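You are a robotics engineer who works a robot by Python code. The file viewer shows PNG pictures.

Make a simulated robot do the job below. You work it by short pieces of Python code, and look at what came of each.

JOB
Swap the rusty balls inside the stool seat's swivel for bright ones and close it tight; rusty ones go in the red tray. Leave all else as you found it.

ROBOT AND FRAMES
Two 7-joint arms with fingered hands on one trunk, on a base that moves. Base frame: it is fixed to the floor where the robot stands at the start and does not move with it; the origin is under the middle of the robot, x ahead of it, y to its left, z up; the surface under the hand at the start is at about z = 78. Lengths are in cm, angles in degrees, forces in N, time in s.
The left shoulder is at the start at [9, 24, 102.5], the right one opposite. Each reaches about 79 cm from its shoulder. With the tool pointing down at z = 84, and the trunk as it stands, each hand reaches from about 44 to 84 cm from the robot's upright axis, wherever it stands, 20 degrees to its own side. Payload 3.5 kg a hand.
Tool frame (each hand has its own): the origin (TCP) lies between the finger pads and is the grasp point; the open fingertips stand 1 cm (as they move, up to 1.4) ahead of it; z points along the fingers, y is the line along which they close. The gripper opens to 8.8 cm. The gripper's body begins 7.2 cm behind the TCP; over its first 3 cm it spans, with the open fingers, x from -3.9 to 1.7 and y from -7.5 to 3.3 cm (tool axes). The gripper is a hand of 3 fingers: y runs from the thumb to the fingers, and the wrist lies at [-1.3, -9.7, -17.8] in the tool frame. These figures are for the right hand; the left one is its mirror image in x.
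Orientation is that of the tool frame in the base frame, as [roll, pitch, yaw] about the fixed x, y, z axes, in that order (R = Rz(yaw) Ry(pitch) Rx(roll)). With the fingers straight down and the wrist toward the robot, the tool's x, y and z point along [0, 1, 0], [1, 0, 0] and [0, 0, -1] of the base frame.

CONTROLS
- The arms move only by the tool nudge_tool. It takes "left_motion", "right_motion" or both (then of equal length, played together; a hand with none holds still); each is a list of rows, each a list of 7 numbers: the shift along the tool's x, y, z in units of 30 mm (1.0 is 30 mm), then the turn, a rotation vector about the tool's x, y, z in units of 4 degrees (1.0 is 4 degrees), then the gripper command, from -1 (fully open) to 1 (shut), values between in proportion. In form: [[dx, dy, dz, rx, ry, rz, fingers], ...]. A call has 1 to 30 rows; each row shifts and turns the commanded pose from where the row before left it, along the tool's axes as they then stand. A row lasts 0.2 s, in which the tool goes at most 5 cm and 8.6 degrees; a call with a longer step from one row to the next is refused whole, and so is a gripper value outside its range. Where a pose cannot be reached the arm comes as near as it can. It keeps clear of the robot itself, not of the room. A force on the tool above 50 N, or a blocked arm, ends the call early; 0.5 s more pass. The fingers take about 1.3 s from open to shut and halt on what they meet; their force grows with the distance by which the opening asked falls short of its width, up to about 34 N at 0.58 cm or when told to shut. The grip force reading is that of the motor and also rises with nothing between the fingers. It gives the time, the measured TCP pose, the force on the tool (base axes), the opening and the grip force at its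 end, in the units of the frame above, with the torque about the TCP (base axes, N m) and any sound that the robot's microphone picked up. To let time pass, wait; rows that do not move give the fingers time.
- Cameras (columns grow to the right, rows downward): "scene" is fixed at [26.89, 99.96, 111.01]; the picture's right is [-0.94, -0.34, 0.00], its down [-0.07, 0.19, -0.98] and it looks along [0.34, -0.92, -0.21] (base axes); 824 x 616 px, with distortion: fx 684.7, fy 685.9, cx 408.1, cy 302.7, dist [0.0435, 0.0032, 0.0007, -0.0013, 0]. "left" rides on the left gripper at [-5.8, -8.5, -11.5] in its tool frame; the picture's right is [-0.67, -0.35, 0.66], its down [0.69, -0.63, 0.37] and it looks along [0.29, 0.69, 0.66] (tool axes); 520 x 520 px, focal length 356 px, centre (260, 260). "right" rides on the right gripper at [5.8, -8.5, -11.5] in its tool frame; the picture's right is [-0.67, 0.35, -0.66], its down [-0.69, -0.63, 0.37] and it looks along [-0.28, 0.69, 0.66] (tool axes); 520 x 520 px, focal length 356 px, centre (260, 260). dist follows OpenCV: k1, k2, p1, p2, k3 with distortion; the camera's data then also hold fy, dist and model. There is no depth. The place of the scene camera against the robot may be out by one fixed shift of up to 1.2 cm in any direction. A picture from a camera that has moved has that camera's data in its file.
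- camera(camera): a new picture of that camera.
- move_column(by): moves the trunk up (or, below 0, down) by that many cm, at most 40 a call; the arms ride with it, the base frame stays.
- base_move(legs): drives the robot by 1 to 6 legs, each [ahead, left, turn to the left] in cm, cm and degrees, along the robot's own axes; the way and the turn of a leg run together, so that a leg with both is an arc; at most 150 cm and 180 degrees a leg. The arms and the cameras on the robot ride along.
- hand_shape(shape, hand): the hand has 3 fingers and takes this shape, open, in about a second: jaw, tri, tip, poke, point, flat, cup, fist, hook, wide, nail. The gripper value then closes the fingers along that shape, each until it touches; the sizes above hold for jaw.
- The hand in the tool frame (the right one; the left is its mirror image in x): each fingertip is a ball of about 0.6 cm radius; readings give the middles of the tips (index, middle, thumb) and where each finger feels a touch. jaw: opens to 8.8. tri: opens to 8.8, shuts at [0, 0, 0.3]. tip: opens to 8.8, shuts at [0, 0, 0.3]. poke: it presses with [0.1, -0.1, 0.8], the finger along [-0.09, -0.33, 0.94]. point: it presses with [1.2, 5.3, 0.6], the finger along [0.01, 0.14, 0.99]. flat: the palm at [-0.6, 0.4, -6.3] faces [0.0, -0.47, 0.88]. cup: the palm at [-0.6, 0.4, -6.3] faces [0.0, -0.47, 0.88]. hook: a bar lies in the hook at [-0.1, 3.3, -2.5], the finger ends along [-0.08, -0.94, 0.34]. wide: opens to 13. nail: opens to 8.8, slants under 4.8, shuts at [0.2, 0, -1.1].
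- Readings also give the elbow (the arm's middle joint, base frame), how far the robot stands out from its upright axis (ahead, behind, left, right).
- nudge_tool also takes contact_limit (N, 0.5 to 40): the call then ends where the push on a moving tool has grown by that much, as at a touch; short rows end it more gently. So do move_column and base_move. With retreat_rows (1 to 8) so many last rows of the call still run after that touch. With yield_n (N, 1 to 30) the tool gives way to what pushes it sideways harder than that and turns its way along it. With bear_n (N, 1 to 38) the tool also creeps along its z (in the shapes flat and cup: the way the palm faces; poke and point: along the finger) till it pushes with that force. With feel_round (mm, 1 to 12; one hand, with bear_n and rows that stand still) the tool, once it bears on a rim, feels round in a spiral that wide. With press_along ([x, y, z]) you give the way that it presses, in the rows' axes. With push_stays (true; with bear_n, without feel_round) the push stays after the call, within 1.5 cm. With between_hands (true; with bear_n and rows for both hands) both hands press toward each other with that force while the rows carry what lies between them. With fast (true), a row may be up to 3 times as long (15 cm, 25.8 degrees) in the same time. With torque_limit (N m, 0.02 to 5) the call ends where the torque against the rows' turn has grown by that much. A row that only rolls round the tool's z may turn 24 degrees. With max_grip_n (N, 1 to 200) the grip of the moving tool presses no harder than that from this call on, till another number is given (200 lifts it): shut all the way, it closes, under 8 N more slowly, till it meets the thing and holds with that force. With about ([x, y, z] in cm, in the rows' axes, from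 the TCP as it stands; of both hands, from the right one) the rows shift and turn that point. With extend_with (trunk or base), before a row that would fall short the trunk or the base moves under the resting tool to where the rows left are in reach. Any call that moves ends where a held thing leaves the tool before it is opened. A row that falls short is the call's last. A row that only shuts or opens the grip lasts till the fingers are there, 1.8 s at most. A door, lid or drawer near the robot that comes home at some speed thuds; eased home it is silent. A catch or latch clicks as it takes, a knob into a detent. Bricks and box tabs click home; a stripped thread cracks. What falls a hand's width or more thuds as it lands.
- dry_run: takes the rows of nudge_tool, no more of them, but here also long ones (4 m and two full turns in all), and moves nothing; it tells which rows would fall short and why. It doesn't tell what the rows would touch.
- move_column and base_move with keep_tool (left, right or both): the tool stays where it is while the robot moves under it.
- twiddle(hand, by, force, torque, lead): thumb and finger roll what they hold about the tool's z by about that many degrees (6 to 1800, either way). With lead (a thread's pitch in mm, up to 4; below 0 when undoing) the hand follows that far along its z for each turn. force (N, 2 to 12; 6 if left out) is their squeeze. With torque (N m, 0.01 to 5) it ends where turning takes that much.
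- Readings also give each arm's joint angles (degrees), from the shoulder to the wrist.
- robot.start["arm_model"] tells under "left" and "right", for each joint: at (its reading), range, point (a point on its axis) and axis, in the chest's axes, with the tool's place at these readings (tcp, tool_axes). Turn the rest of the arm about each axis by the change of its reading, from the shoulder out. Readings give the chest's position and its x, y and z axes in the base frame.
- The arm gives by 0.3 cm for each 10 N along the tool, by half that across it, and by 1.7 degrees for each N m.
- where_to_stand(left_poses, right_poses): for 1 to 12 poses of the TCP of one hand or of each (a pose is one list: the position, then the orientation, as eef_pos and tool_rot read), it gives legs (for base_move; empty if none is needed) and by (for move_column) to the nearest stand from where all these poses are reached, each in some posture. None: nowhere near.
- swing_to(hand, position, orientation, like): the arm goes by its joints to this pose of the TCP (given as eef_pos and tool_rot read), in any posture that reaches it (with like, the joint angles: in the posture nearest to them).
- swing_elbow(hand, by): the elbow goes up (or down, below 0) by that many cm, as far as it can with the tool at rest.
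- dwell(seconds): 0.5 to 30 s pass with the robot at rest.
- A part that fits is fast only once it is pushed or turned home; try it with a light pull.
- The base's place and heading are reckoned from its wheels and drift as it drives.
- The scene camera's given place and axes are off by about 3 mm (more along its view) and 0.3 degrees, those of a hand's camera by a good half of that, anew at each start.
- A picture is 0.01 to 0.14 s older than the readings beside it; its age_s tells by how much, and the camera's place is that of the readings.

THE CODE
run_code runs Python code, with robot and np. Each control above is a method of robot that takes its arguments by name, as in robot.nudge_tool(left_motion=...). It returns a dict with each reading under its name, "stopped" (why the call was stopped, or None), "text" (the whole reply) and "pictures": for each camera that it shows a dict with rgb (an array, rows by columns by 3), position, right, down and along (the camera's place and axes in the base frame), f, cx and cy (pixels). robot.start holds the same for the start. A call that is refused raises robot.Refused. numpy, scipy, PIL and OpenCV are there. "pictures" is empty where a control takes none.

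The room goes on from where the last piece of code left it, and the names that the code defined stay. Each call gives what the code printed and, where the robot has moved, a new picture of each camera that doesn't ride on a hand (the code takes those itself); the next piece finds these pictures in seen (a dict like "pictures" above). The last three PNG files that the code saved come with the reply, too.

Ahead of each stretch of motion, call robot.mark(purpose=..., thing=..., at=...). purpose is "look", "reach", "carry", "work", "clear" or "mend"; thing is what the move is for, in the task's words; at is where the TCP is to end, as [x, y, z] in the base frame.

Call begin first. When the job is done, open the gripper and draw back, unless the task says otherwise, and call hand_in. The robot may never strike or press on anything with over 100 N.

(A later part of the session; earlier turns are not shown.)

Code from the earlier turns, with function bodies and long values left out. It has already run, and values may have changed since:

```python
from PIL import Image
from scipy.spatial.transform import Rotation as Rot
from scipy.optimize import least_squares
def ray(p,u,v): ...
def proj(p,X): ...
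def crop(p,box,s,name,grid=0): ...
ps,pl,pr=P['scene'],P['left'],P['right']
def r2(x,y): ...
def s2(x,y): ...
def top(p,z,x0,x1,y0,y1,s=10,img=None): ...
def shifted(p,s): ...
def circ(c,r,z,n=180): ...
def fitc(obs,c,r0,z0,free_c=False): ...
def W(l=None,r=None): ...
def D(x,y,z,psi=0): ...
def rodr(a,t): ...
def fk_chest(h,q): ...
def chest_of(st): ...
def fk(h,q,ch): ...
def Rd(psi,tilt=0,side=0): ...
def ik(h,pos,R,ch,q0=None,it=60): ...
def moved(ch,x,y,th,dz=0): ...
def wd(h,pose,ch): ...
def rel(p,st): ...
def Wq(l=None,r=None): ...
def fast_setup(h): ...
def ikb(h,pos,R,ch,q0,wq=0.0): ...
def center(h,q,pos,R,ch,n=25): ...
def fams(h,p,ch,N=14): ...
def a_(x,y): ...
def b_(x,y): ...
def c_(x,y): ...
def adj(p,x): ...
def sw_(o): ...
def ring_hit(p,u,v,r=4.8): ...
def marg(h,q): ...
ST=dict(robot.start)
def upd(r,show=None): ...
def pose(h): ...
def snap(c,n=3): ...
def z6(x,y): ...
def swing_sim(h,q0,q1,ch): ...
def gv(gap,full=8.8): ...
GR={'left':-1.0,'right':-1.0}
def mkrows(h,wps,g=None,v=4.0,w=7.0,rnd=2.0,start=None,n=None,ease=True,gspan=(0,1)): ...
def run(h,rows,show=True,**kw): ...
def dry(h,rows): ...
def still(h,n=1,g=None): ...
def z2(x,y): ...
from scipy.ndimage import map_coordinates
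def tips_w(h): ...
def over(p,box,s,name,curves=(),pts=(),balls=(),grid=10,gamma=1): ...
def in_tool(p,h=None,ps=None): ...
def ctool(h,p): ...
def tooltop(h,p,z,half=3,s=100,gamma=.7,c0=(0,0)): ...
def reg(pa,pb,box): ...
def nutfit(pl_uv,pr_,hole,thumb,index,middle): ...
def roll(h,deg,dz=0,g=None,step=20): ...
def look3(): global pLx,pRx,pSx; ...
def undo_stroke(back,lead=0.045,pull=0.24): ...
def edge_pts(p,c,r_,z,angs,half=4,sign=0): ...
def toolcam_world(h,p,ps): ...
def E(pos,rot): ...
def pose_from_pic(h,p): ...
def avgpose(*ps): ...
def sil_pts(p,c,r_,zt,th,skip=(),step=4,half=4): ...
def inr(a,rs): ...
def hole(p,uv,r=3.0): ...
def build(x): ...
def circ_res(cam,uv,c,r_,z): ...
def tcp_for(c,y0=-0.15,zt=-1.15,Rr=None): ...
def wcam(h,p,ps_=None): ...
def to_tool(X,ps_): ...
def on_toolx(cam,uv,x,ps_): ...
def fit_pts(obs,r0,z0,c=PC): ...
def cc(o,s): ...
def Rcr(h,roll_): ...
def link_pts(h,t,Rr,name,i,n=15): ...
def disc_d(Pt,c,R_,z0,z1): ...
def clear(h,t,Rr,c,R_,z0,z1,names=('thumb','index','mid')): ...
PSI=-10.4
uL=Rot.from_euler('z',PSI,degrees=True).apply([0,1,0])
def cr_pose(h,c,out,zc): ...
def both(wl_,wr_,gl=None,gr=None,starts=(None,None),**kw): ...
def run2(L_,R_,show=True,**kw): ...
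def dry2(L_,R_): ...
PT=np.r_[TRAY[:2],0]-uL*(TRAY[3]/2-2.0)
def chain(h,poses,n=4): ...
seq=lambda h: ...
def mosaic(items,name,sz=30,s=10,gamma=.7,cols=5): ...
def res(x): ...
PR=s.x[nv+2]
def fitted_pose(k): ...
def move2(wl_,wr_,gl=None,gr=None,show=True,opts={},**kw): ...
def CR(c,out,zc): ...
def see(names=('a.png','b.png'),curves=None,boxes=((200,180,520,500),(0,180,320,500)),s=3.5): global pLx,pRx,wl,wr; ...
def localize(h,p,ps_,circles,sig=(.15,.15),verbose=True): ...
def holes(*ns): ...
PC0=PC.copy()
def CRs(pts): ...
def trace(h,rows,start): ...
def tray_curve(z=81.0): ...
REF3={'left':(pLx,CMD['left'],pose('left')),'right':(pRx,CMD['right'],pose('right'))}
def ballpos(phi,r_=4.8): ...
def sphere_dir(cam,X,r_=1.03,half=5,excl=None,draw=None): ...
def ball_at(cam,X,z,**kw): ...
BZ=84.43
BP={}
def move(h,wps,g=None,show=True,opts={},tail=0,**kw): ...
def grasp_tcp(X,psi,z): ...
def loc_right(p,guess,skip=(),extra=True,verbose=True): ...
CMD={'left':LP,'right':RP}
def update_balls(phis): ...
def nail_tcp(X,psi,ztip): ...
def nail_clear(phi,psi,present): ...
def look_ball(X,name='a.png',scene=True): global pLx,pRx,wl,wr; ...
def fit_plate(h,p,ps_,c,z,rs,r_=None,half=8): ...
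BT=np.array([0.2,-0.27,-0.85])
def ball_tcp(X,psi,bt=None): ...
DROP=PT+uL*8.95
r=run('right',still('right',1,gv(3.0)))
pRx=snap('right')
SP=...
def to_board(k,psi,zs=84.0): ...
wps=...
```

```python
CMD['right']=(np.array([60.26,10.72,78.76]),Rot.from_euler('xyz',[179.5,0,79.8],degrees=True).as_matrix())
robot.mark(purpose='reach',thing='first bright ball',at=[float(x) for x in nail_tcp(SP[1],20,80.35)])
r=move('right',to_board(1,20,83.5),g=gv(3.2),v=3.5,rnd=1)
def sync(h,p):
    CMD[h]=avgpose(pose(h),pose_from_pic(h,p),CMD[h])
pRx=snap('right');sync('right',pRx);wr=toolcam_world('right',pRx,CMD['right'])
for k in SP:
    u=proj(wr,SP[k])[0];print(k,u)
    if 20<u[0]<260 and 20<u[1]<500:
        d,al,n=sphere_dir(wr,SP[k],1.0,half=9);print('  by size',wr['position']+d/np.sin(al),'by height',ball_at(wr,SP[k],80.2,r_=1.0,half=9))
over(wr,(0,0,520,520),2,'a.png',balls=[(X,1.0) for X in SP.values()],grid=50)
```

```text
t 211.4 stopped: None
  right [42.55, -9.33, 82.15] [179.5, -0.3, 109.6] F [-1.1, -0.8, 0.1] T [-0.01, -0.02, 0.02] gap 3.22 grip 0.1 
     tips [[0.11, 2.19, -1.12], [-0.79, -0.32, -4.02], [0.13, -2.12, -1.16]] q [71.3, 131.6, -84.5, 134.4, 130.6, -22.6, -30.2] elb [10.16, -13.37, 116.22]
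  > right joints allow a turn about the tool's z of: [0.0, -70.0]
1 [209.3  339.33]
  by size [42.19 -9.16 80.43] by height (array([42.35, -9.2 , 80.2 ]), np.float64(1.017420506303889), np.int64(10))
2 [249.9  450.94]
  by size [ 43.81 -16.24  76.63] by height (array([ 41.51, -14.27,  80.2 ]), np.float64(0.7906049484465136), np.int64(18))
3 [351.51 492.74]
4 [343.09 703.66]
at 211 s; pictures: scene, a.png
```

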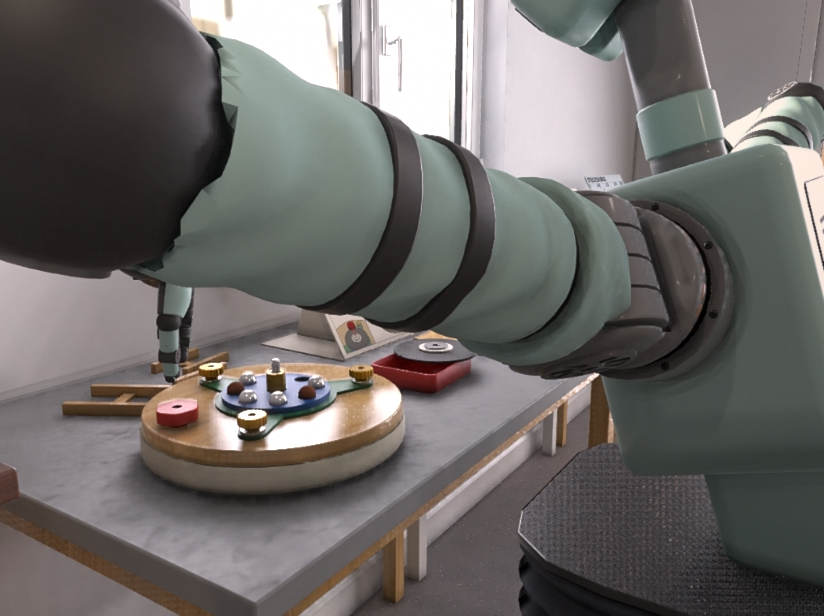

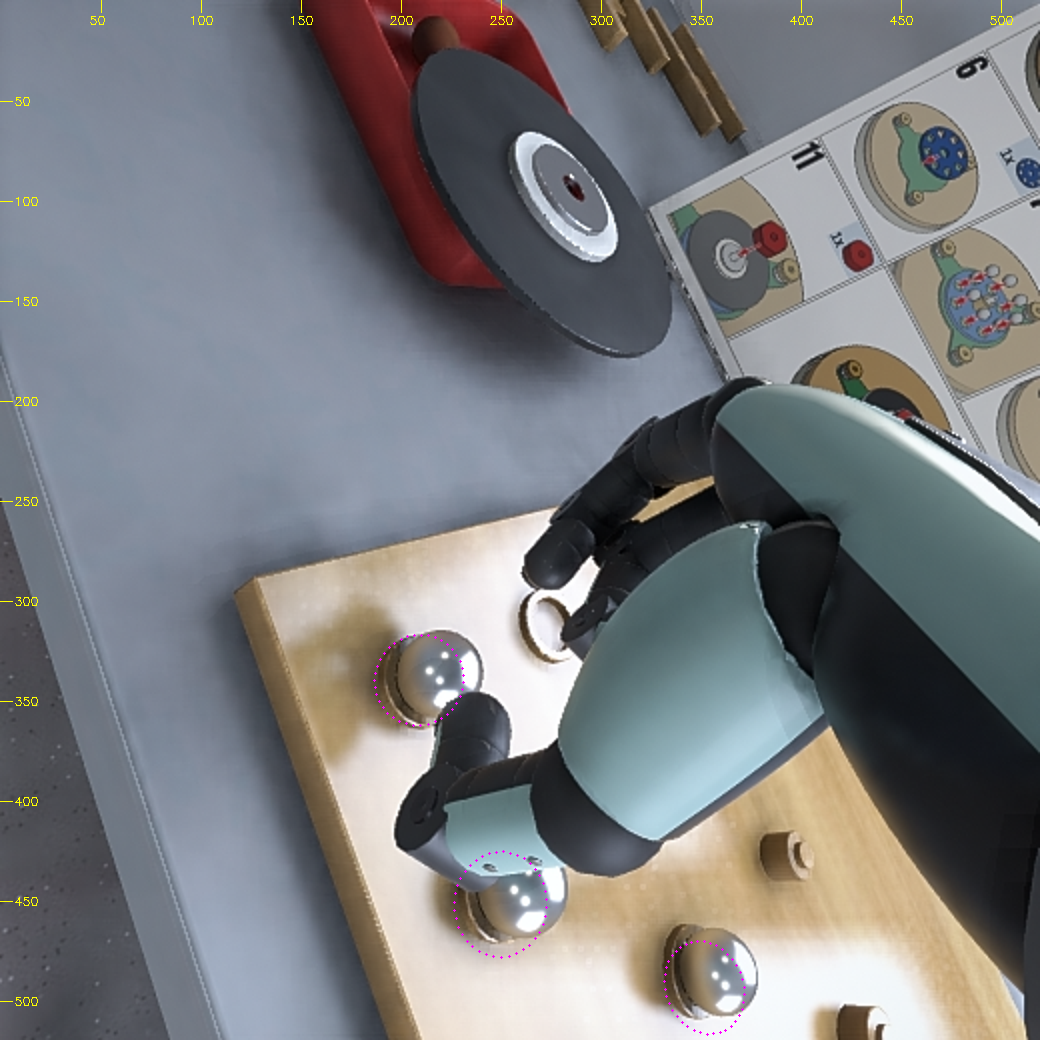

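```python
import inspect
pRx=snap('right',4);wr=toolcam_world('right',pRx,CMD['right']);pSx=snap('scene',4)
over(wr,(130,230,430,520),3.5,'a.png',balls=[(SP[k],1.0) for k in SP],gamma=.8,grid=20)
for k in SP: print(k,proj(pSx,SP[k]),proj(wr,SP[k]))
Image.fromarray(pSx['rgb']).save('b.png');Image.fromarray(pRx['rgb']).save('c.png')
```

```text
1 [[548.93 351.17]] [[209.3  339.33]]
2 [[560.75 344.33]] [[249.9  450.94]]
3 [[544.05 334.04]] [[351.51 492.74]]
4 [[581.31 332.23]] [[343.09 703.66]]
at 211 s; pictures: a.png, b.png, c.png
```

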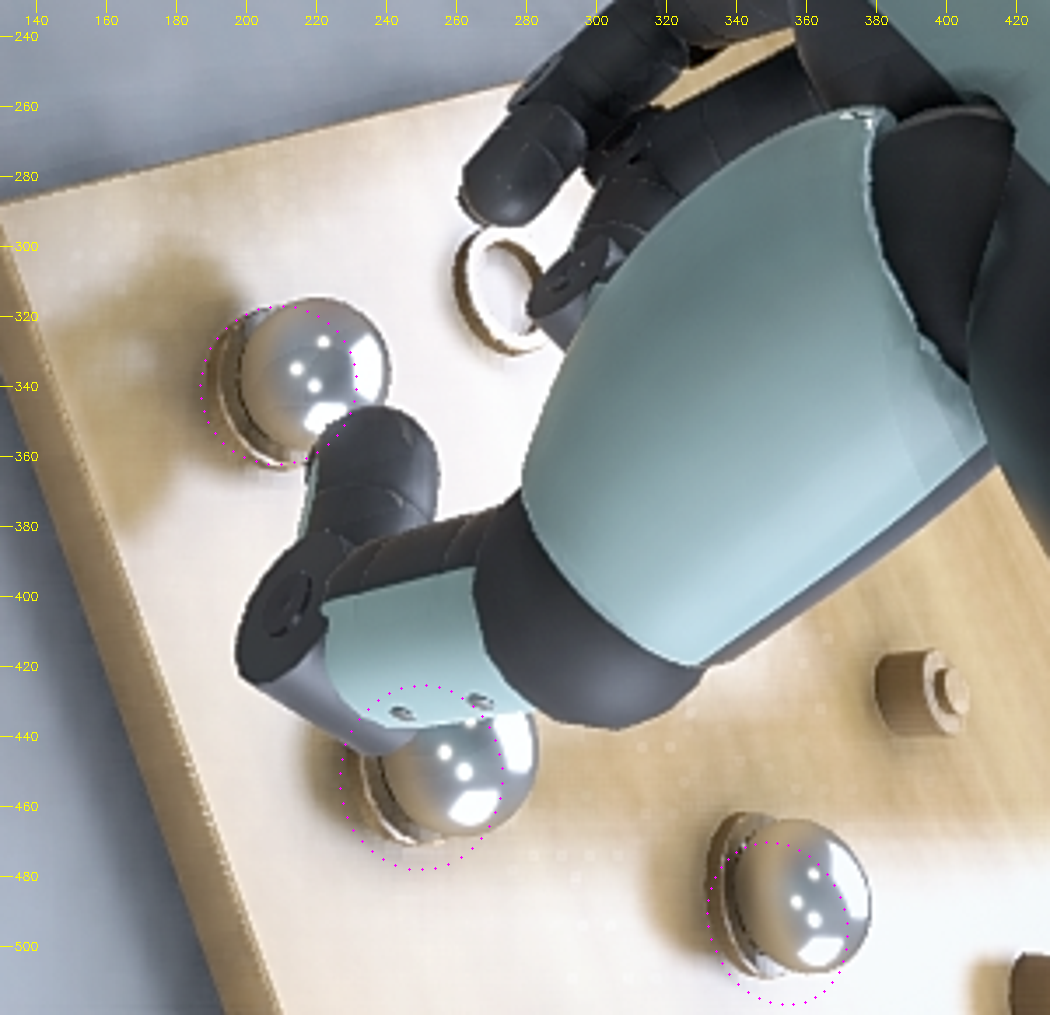

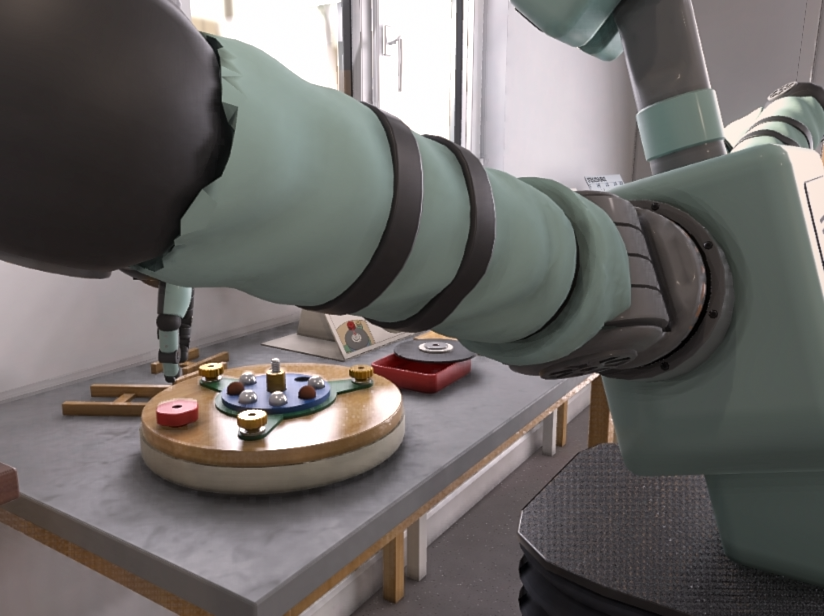

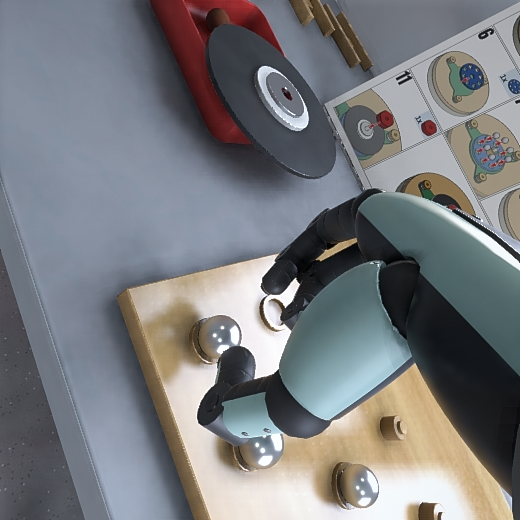

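```python
a=crop(pRx,(185,305,255,375),7,None,10);b=crop(pRx,(225,410,295,480),7,None,10);c=crop(pRx,(322,452,392,522),7,None,10)
Image.fromarray(np.hstack([a,b,c])).save('a.png')
for n in ['p','ps','pl','pr','ps2','pL1','pR1','pR2','pL2','pR3','pL3','pR4','pS','pL4','pR5','pS1','pL5','pR6','pS2','pL6','pR7','pS3','pRa','pRb','pRc','pRd','pRe','pR_in','pR_up','pL_in','pL_up','pa','pb','S','pSa','pSb','pSc','pSd','pSe']:
    q=globals()[n]
    if not isinstance(q,dict): print(n,type(q));continue
    u=proj(q,np.array([SP[k] for k in SP]));d=(np.array([SP[k] for k in SP])-q['position'])@q['along']
    ok=[(k+1,tuple(u[k].round().astype(int)),int(d[k])) for k in range(4) if d[k]>0 and 0<u[k,0]<q['rgb'].shape[1] and 0<u[k,1]<q['rgb'].shape[0]]
    if ok: print(n,np.array(q['position']).round(1),[(a,int(b[0]),int(b[1]),c) for a,b,c in ok])
```

```text
ps [ 26.9 100.  111. ] [(1, 549, 351, 111), (2, 561, 344, 115), (3, 544, 334, 122), (4, 581, 332, 124)]
pr [ 32.1   6.2 120.2] [(1, 144, 434, 38), (2, 172, 470, 38), (3, 225, 463, 42)]
ps2 [ 26.3 100.2 111.5] [(1, 545, 353, 112), (2, 557, 346, 116), (3, 541, 336, 123), (4, 578, 334, 124)]
pS [ 26.9 100.  111. ] [(1, 549, 351, 111), (2, 561, 344, 115), (3, 544, 334, 122), (4, 581, 332, 124)]
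pS1 [ 26.9 100.  111. ] [(1, 549, 351, 111), (2, 561, 344, 115), (3, 544, 334, 122), (4, 581, 332, 124)]
pS2 [ 26.9 100.  111. ] [(1, 549, 351, 111), (2, 561, 344, 115), (3, 544, 334, 122), (4, 581, 332, 124)]
pS3 [ 26.9 100.  111. ] [(1, 549, 351, 111), (2, 561, 344, 115), (3, 544, 334, 122), (4, 581, 332, 124)]
S <class 'numpy.ndarray'>
pSa [ 26.9 100.  111. ] [(1, 549, 351, 111), (2, 561, 344, 115), (3, 544, 334, 122), (4, 581, 332, 124)]
pSb [ 26.9 100.  111. ] [(1, 549, 351, 111), (2, 561, 344, 115), (3, 544, 334, 122), (4, 581, 332, 124)]
pSc [ 26.9 100.  111. ] [(1, 549, 351, 111), (2, 561, 344, 115), (3, 544, 334, 122), (4, 581, 332, 124)]
pSd [ 26.9 100.  111. ] [(1, 549, 351, 111), (2, 561, 344, 115), (3, 544, 334, 122), (4, 581, 332, 124)]
pSe [ 26.9 100.  111. ] [(1, 549, 351, 111), (2, 561, 344, 115), (3, 544, 334, 122), (4, 581, 332, 124)]
at 211 s; pictures: a.png
```

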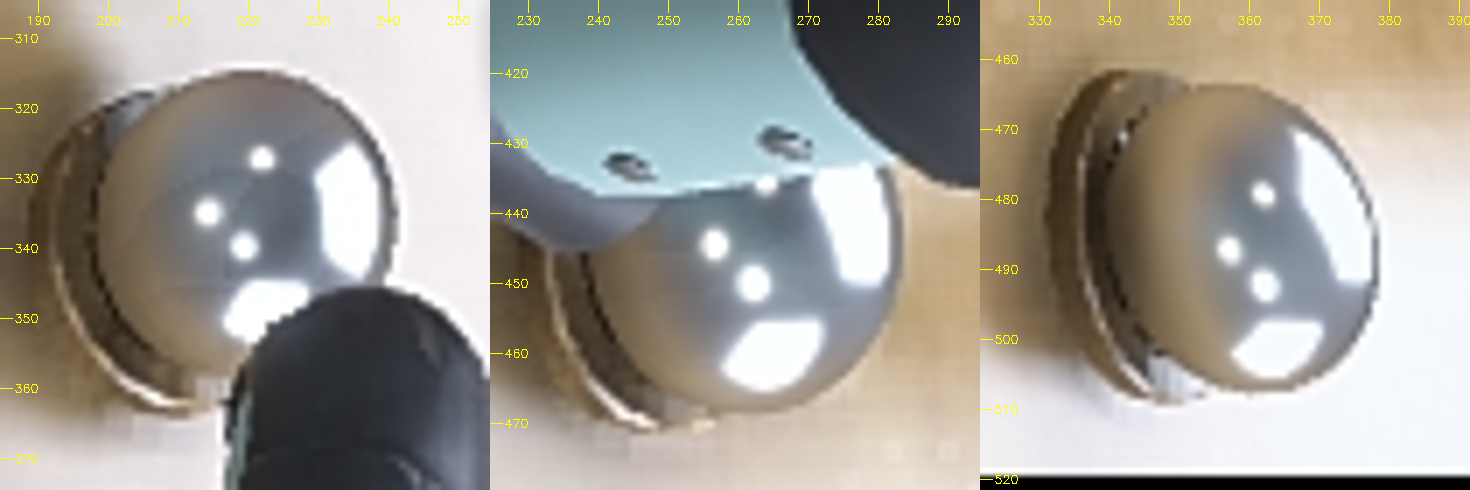

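```python
def fit_ball_px(cam,uc,rp,angs,half=2.5,r_=1.0,it=3):
    """edge fit of a sphere outline; uc centre px, angs image angles (deg) of the usable outline"""
    img=255*(cam['rgb']/255.)**.8
    o,d=ray(cam,*uc);al=rp
    for k in range(it):
        e1=cam['right']-d*(cam['right']@d);e1/=np.linalg.norm(e1);e2=np.cross(d,e1);u0=proj(cam,o+10*d)[0];rays=[];uvs=[]
        for a in np.radians(angs):
            u=proj(cam,o+10*(np.cos(al)*d+np.sin(al)*(np.cos(a)*e1+np.sin(a)*e2)))[0];n=(u-u0)/np.linalg.norm(u-u0)
            s=np.arange(-half,half+.01,.1)
            prof=np.stack([map_coordinates(img[:,:,c],[u[1]+s*n[1],u[0]+s*n[0]],order=3,prefilter=False) for c in range(3)],1)
            g=np.gradient(prof.sum(1));i=np.argmax(g)   # dark rim -> bright board
            if 0<i<len(s)-1 and g[i]>1: uv=u+s[i]*n;rays.append(ray(cam,*uv)[1]);uvs.append(uv)
        rays=np.array(rays)
        def f(x):
            dd=d+x[0]*e1+x[1]*e2;dd/=np.linalg.norm(dd);return (np.arccos(rays@dd)-x[2])*cam['f']/.3
        s_=least_squares(f,[0,0,al],loss='cauchy');d=d+s_.x[0]*e1+s_.x[1]*e2;d/=np.linalg.norm(d);al=s_.x[2]
    return o+d*r_/np.sin(al),d,al,len(rays),float(np.sqrt(np.mean(s_.fun**2))*.3)
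f1=fit_ball_px(wr,(219.5,336.5),21/356,list(range(-125,20,5))+[100,105,110])
f2=fit_ball_px(wr,(260.5,443),21/356,list(range(-15,115,5)))
f3=fit_ball_px(wr,(358,485.5),17.3/356,list(range(-110,110,5)))
for f_ in(f1,f2,f3): print(f_)
for f_ in(f1,f2,f3):
    print([ (wr['position']+f_[1]*(z-wr['position'][2])/f_[1][2]).round(2) for z in(80.2,80.4,80.6,80.8)])
a=over(wr,(185,305,255,375),7,None,balls=[(f1[0],1)]);b=over(wr,(225,410,295,480),7,None,balls=[(f2[0],1)]);c=over(wr,(322,452,392,522),7,None,balls=[(f3[0],1)])
Image.fromarray(np.hstack([a,b,c])).save('a.png')
over(ps,(520,315,600,375),12,'b.png',balls=[(f_[0],1) for f_ in(f1,f2,f3)]+[(SP[4],1)])
over(pr,(120,400,260,500),8,'c.png',balls=[(f_[0],1) for f_ in(f1,f2,f3)])
```

```text
(array([42.91, -9.37, 80.32]), array([ 0.6 , -0.15, -0.79]), np.float64(0.059178767818209535), 31, 0.2716254527895482)
(array([ 41.83, -14.26,  80.29]), array([ 0.51, -0.42, -0.75]), np.float64(0.056407119700928786), 26, 0.2751153834554771)
(array([ 45.73, -20.39,  80.16]), array([ 0.56, -0.59, -0.59]), np.float64(0.04335254345656845), 43, 0.1403344064656794)
[array([42.99, -9.39, 80.2 ]), array([42.84, -9.36, 80.4 ]), array([42.69, -9.32, 80.6 ]), array([42.54, -9.28, 80.8 ])]
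[array([ 41.89, -14.31,  80.2 ]), array([ 41.75, -14.2 ,  80.4 ]), array([ 41.62, -14.09,  80.6 ]), array([ 41.49, -13.98,  80.8 ])]
[array([ 45.69, -20.35,  80.2 ]), array([ 45.5 , -20.15,  80.4 ]), array([ 45.31, -19.95,  80.6 ]), array([ 45.12, -19.75,  80.8 ])]
at 211 s; pictures: a.png, b.png, c.png
```

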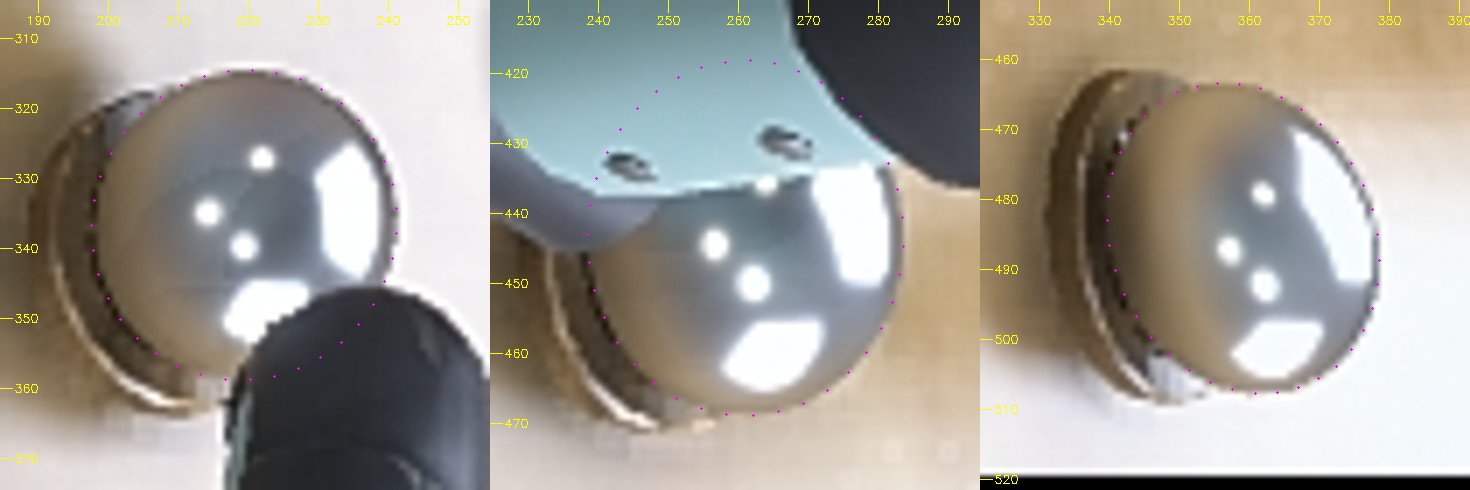

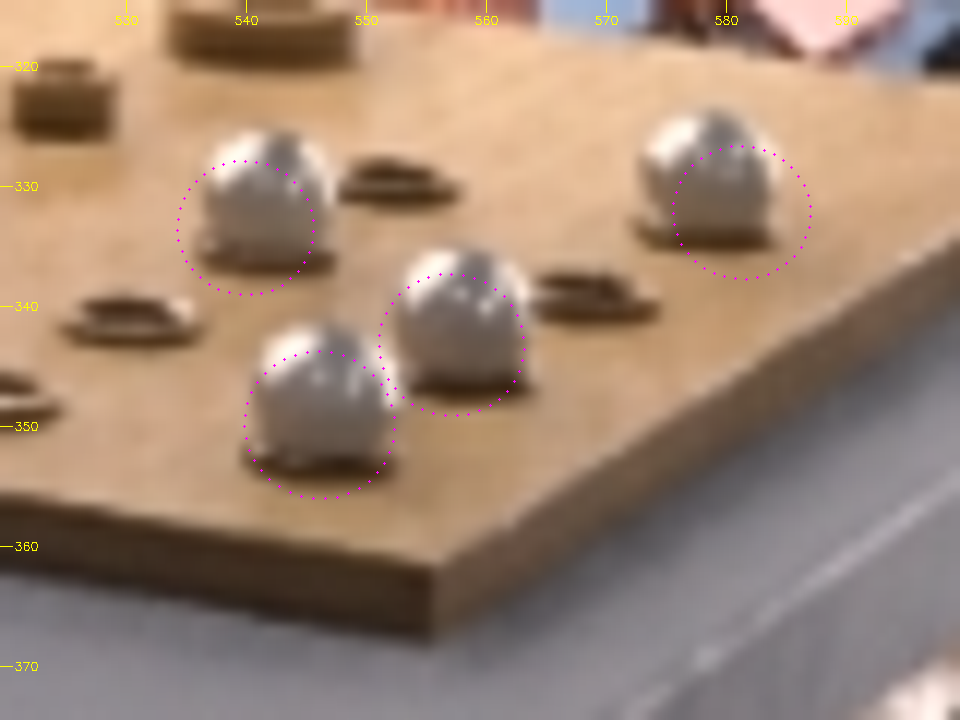

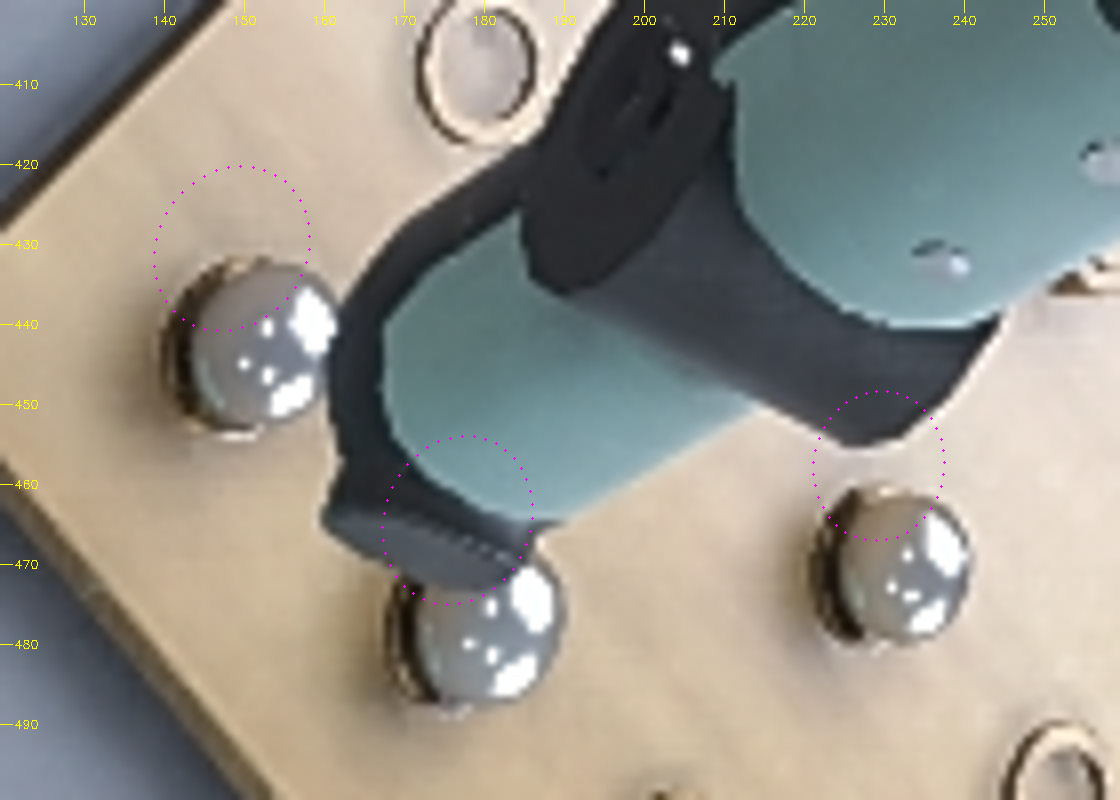

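```python
g1=fit_ball_px(pr,(152.3,442.5),9/356*.88,list(range(-100,-40,8))+list(range(10,110,8)),half=1.5)
g2=fit_ball_px(pr,(180.5,477),9/356*.88,list(range(-40,110,8)),half=1.5)
g3=fit_ball_px(pr,(232.5,470),8.3/356*.95,list(range(-100,110,8)),half=1.5)
for g_ in(g1,g2,g3): print(g_)
for z in(80.0,80.2,80.4,80.6,80.8):
    A=[wr['position']+f_[1]*(z-wr['position'][2])/f_[1][2] for f_ in(f1,f2,f3)];B=[pr['position']+f_[1]*(z-pr['position'][2])/f_[1][2] for f_ in(g1,g2,g3)]
    D=lambda A:np.round([np.linalg.norm(A[0]-A[1]),np.linalg.norm(A[0]-A[2]),np.linalg.norm(A[1]-A[2])],3)
    print(z,D(A),D(B))
over(pr,(120,400,260,500),8,'c.png',balls=[(f_[0],1) for f_ in(g1,g2,g3)])
print(ST['right_fingertips'],ST['right_finger_gap'],pose('right')[0],pose_from_pic('right',pRx)[0],CMD['right'][0])
```

```text
(array([ 42.  , -10.2 ,  81.06]), array([ 0.23, -0.38, -0.9 ]), np.float64(0.02295707647705232), 17, 0.22495524372894982)
(array([ 41.15, -15.72,  79.82]), array([ 0.19, -0.47, -0.86]), np.float64(0.02136285839520523), 19, 0.23145316629448118)
(array([ 44.92, -21.83,  79.8 ]), array([ 0.25, -0.55, -0.8 ]), np.float64(0.019688902275957883), 27, 0.18063788040494538)
80.0 [ 5.12 11.45  7.24] [ 5.1  11.34  7.13]
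80.2 [ 5.04 11.29  7.14] [ 5.08 11.28  7.09]
80.4 [ 4.97 11.12  7.03] [ 5.05 11.23  7.06]
80.6 [ 4.89 10.95  6.92] [ 5.03 11.17  7.02]
80.8 [ 4.82 10.78  6.82] [ 5.   11.11  6.99]
[[0.11, 2.19, -1.12], [-0.79, -0.32, -4.02], [0.13, -2.12, -1.16]] 3.22 [42.55 -9.33 82.15] [42.7  -9.27 82.18] [42.62 -9.28 82.22]
at 211 s; pictures: c.png
```

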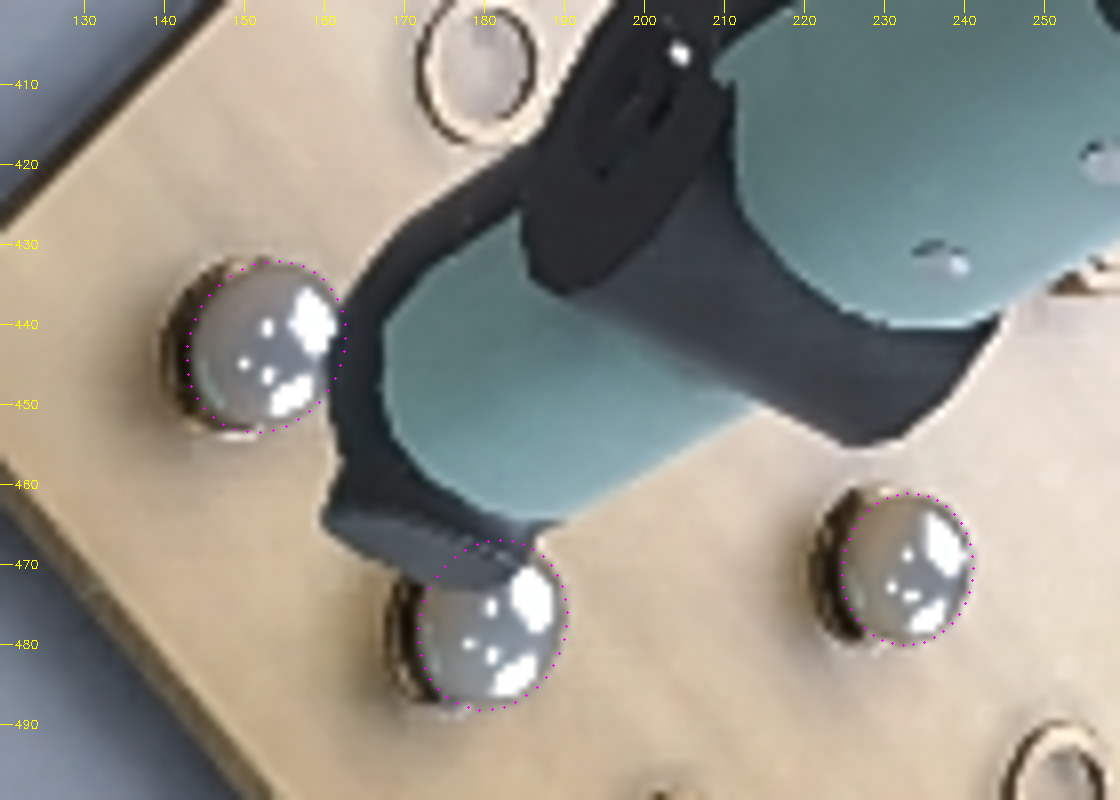

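```python
SZ=80.22
for k,f_ in zip((1,2,3),(f1,f2,f3)): SP[k]=wr['position']+f_[1]*(SZ-wr['position'][2])/f_[1][2]
print(SP)
GT=np.array([.15,-.08,-1.0])   # ball centre in the tool frame for a bright ball
t=ball_tcp(SP[1],20,GT);print(t)
robot.mark(purpose='reach',thing='bright ball',at=[float(x) for x in t])
r=move('right',[(t+[0,0,1.5],Rd(20)),(t,Rd(20))],g=gv(3.0),opts=dict(contact_limit=2),v=.6,rnd=.5)
pRx=snap('right',3);wr=toolcam_world('right',pRx,CMD['right'])
tp=np.array(ST['right_fingertips'])[[0,2]]@CMD['right'][1].T+CMD['right'][0]
over(wr,(170,235,340,405),5,'a.png',balls=[(SP[1],1.0)]+[(x,.55) for x in tp],gamma=.7)
```

```text
{1: array([42.98, -9.39, 80.22]), 2: array([ 41.88, -14.3 ,  80.22]), 3: array([ 45.67, -20.33,  80.22]), 4: array([ 38.87, -23.75,  80.2 ])}
[43.1  -9.5  79.22]
t 213.2 stopped: None
  right [43.09, -9.39, 79.01] [-179.8, -0.3, 110.3] F [-0.3, -0.3, -0.3] T [0.01, -0.02, 0.0] gap 3.16 grip 0.1 
     tips [[0.14, 2.12, -1.17], [-0.79, -0.32, -4.02], [0.13, -2.12, -1.16]] q [67.3, 126.6, -85.5, 132.6, 124.5, -17.4, -29.6] elb [11.88, -14.36, 115.05]
  > right joints allow a turn about the tool's z of: [0.0, -240.0]
at 213 s; pictures: scene, a.png
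```

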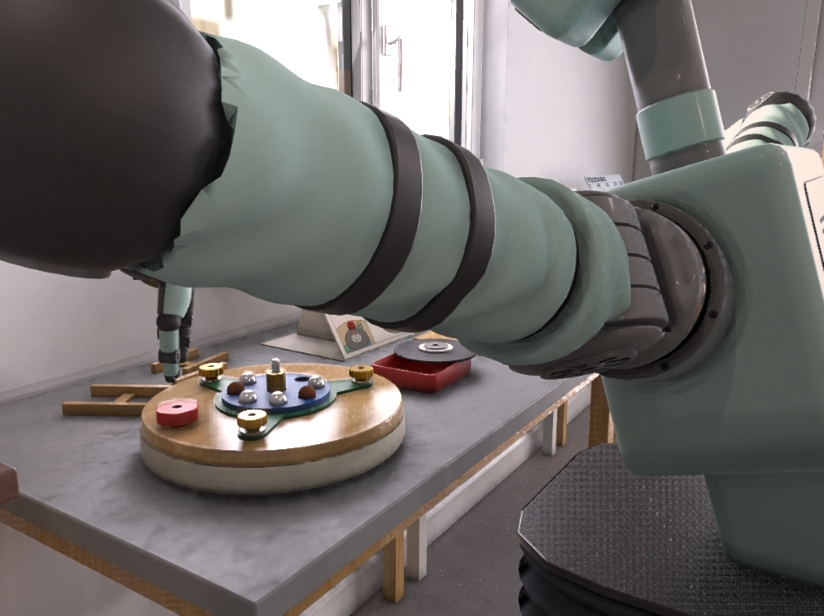

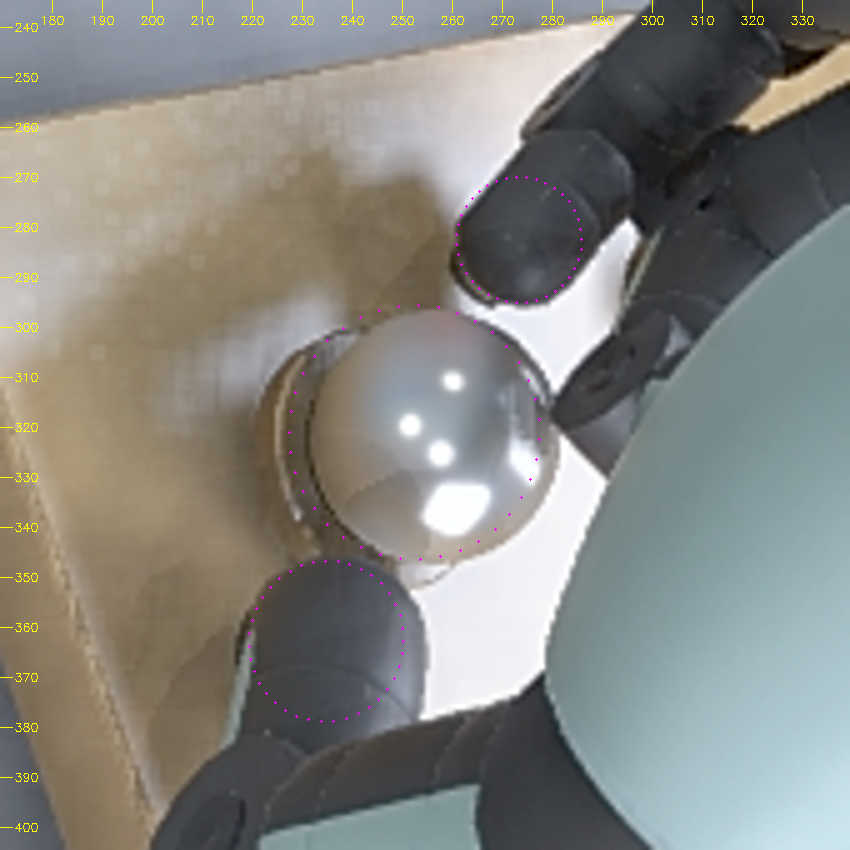

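```python
ct=toolcam_world('right',pRx,(np.zeros(3),np.eye(3)))
ft=fit_ball_px(ct,(256.5,322),25.2/356,list(range(-115,-50,5))+list(range(0,90,5)))
print(ft)
for zt in(-1.4,-1.2,-1.0,-.8): print(ct['position']+ft[1]*(zt-ct['position'][2])/ft[1][2])
print(pose('right')[0],pose_from_pic('right',pRx)[0],CMD['right'][0])
for ps_ in (pose('right'),pose_from_pic('right',pRx),CMD['right']): print(ps_[1].T@(SP[1]-ps_[0]))
```

```text
(array([-0.02, -0.01, -1.04]), array([-0.39,  0.57,  0.72]), np.float64(0.06908831331222755), 24, 0.1962710536096316)
[ 0.17 -0.29 -1.4 ]
[ 0.07 -0.13 -1.2 ]
[-0.04  0.03 -1.  ]
[-0.15  0.19 -0.8 ]
[43.09 -9.39 79.01] [43.12 -9.36 79.14] [43.1  -9.5  79.22]
[ 0.05 -0.11 -1.21]
[ 0.02 -0.15 -1.08]
[ 0.15 -0.08 -1.  ]
at 213 s; pictures: none, as the robot has not moved
```

```python
robot.mark(purpose='reach',thing='bright ball',at=[43.1,-9.5,79.3])
r=run('right',[[-.07/3,0,-.1/3,0,0,0,gv(2.7)]]+still('right',1,1.0)+still('right',2,1.0),max_grip_n=5)
CMD['right']=(CMD['right'][0]+CMD['right'][1]@np.array([-.07,0,-.1]),CMD['right'][1])
pRx=snap('right',3);ct=toolcam_world('right',pRx,(np.zeros(3),np.eye(3)))
over(ct,(170,235,340,405),5,'a.png',balls=[(np.array([.1,-.08,-1.02]),1.0)]+[(np.array(x),.55) for x in np.array(ST['right_fingertips'])[[0,2]]],gamma=.7)
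```

```text
t 215.3 stopped: None
  right [43.06, -9.33, 79.21] [-179.8, -0.3, 110.3] F [0.2, -0.8, 0.9] T [-0.02, 0.0, 0.0] gap 1.61 grip 5.1 
     tips [[0.16, 1.26, -1.07], [-0.75, -0.19, -4.64], [0.2, -1.53, -1.22]] q [67.5, 126.7, -85.5, 132.6, 124.7, -17.6, -29.7] elb [11.88, -14.36, 115.05]
  > right_touch: [[0.24, 0.95, -1.11], -, [0.17, -1.11, -1.08]]
  > right joints allow a turn about the tool's z of: [0.0, -240.0]
at 215 s; pictures: scene, a.png
```

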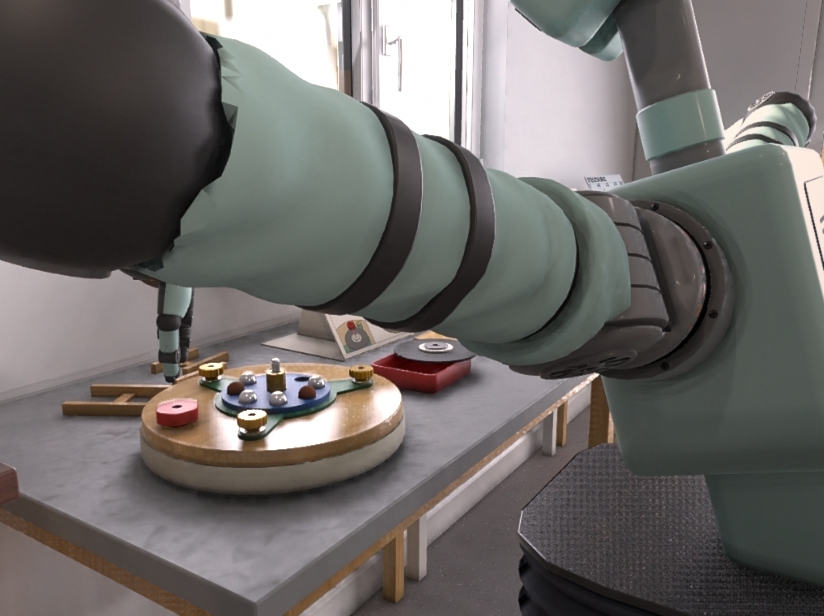

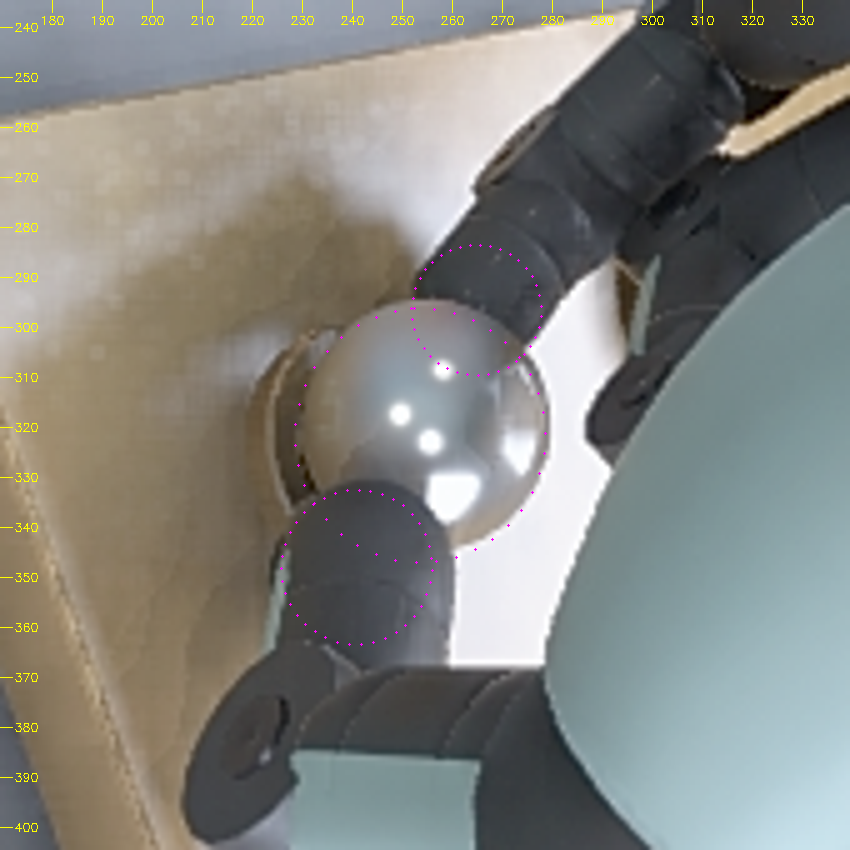

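```python
pLx=snap('left',4);wl=toolcam_world('left',pLx,CMD['left'])
print({k:v.round(2) for k,v in BP.items()})
for phi in BP:
    if phi!=258:
        a=ball_at(wl,BP[phi],BZ,r_=1.0);print(phi,(a[0]-BP[phi]).round(2),round(a[1],2),a[2])
u=proj(wl,PC0)[0];print(u,wl['position'])
b=(int(u[0])-90,int(u[1])-90,int(u[0])+90,int(u[1])+90)
over(wl,b,5.5,'a.png',curves=[circ(BP[258],1.0,84.15),circ(PC0,6.17,84.15)],balls=[(BP[k],1.0) for k in BP if k!=258],gamma=.7)
```

```text
{33: array([71.42, 36.94, 84.43]), 78: array([68.39, 38.86, 84.43]), 123: array([64.97, 38.29, 84.43]), 168: array([62.98, 35.22, 84.43]), 213: array([63.68, 31.8 , 84.43]), 258: array([66.72, 29.87, 84.43]), 303: array([69.96, 30.62, 84.43]), 348: array([71.92, 33.67, 84.43])}
33 [-0.08 -0.01  0.  ] 0.97 29
78 [-0.02  0.19  0.  ] 1.0 27
123 [0.03 0.07 0.  ] 0.99 26
168 [ 0.01  0.1  -0.  ] 0.97 29
213 [ 0.02  0.08 -0.  ] 1.0 26
303 [-0.01 -0.01 -0.  ] 1.03 25
348 [-0.11  0.13  0.  ] 0.99 18
[318.1  130.45] [ 56.68  57.54 104.48]
at 215 s; pictures: a.png
```

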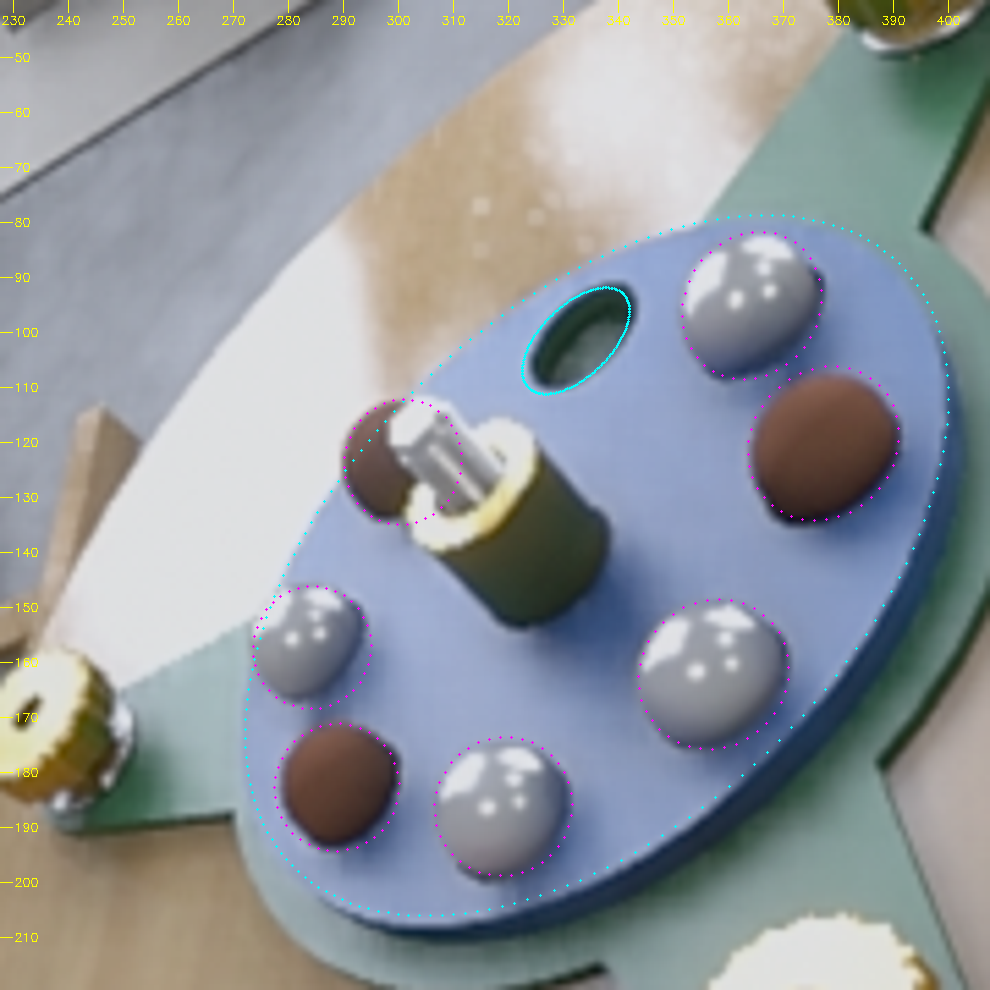

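```python
def ball_in_tool(p,uc=(254.5,320),zt=None,angs=list(range(-20,60,4))+list(range(-165,-105,5))):
    ct=toolcam_world('right',p,(np.zeros(3),np.eye(3)))
    return sphere_dir(ct,np.array([.08,-.05,-1.05]),r_=1.0)
ct=toolcam_world('right',pRx,(np.zeros(3),np.eye(3)))
o,d=ray(ct,254.6,319.4)
for zt in(-1.15,-1.05,-.95): print(o+d*(zt-o[2])/d[2])
BB=np.array([.1,-.08,-1.1])
def fit_pocket(cam,X,r_=.98,z=84.15,angs=range(0,360,10),half=3):
    c=np.array(X,float)
    for it in range(3):
        e=[x for x in edge_pts(cam,c,r_,z,list(angs),half if it==0 else 2) if x[1]>1];uv=np.array([x[0] for x in e])
        s=least_squares(lambda x:np.r_[circ_res(cam,uv,x[:2],x[2],z)/.4,(x[2]-r_)/.05],[c[0],c[1],r_],loss='cauchy');c[:2]=s.x[:2]
    return c,s.x[2],len(e)
print(fit_pocket(wl,BP[258]))
p0=CMD['right'][0];t=ball_tcp([66.68,29.82,86.0],51,BB)
wps=[(p0+[0,0,3.0],Rd(20)),(p0+[3,5,7.2],Rd(23)),([t[0]-3,t[1]-4.5,88.3],Rd(48)),(t+[0,0,2.8],Rd(51)),(t,Rd(51))]
rows=mkrows('right',wps,start=CMD['right'],v=3.2,rnd=1.3);dry('right',rows)
def path(h,rows):
    p,R_=CMD[h];out=[]
    for r_ in rows:
        p=p+R_@np.array(r_[:3])*3;R_=R_@Rot.from_rotvec(np.radians(np.array(r_[3:6])*4)).as_matrix();out.append(p)
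    return np.array(out)
print(path('right',rows).round(2))
```

```text
[ 0.17 -0.08 -1.15]
[ 0.11  0.   -1.05]
[ 0.06  0.08 -0.95]
(array([66.57, 29.89, 84.43]), np.float64(0.9727200481720861), 36)
DRY 22 every row is in reach
right fingertips at the last pose, as now bent (base frame): [[67.3, 31.1, 85.8], [67.0, 29.3, 89.3], [65.5, 28.9, 85.9]]
[[43.13 -9.56 79.76]
 [43.17 -9.49 81.  ]
 [43.53 -8.89 82.66]
 [44.52 -7.24 84.27]
 [45.78 -5.15 85.9 ]
 [47.25 -2.67 86.62]
 [48.82 -0.01 86.79]
 [50.39  2.64 86.95]
 [51.96  5.3  87.11]
 [53.53  7.95 87.27]
 [55.1  10.6  87.42]
 [56.67 13.26 87.58]
 [58.24 15.91 87.74]
 [59.82 18.57 87.9 ]
 [61.38 21.22 88.06]
 [62.91 23.8  88.2 ]
 [64.37 26.15 88.16]
 [65.7  28.16 87.88]
 [66.53 29.41 87.21]
 [66.77 29.76 86.08]
 [66.8  29.81 85.21]
 [66.81 29.82 84.9 ]]
at 215 s; pictures: scene
```

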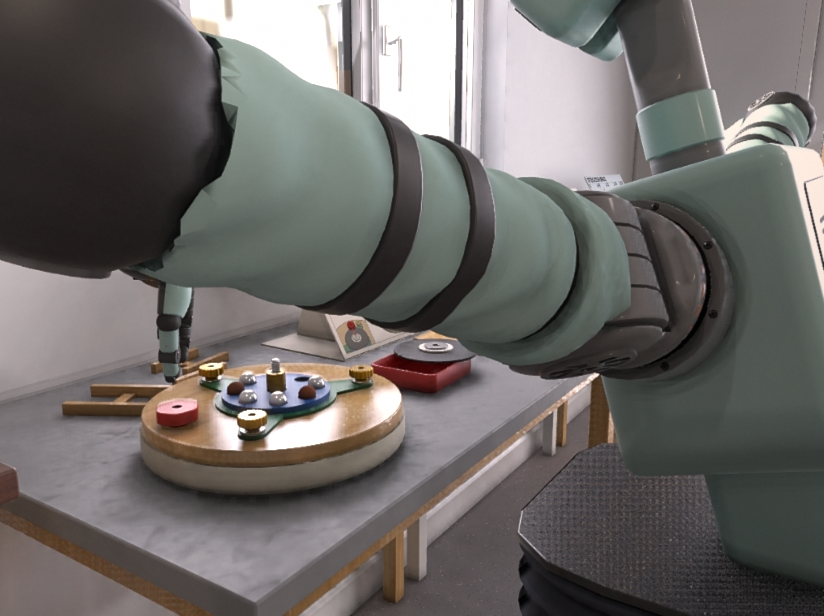

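```python
t=ball_tcp([66.63,29.85,86.0],51,BB)
wps=[(p0+[0,0,3.0],Rd(20)),(p0+[3,5,7.2],Rd(23)),([t[0]-3,t[1]-4.5,88.3],Rd(48)),(t+[0,0,2.8],Rd(51)),(t,Rd(51))]
robot.mark(purpose='carry',thing='bright ball',at=[float(x) for x in ball_tcp([66.63,29.85,84.7],51,BB)])
r=move('right',wps,v=3.2,rnd=1.3)
look_ball(np.array([66.63,29.85,86.0]))
print(CMD['right'][0],pose_from_pic('right',pRx)[0])
Image.fromarray(pRx['rgb']).save('b.png')
```

```text
t 220.8 stopped: None
  right [66.61, 29.91, 84.73] [-179.9, -0.1, 140.9] F [-0.1, 0.0, -1.3] T [-0.02, -0.01, -0.02] gap 1.61 grip 5.4 
     tips [[0.16, 1.26, -1.07], [-0.64, -0.23, -4.78], [0.2, -1.53, -1.22]] q [91.4, 40.7, -62.0, 102.6, 93.3, -73.2, 38.1] elb [47.17, -3.39, 99.17]
  > right_touch: [[0.25, 0.95, -1.09], -, [0.17, -1.14, -1.1]]
  > right joints allow a turn about the tool's z of: [120.0, -100.0]
[66.76 29.85 84.9 ] [66.85 29.82 84.88]
at 221 s; pictures: scene, a.png, b.png
```

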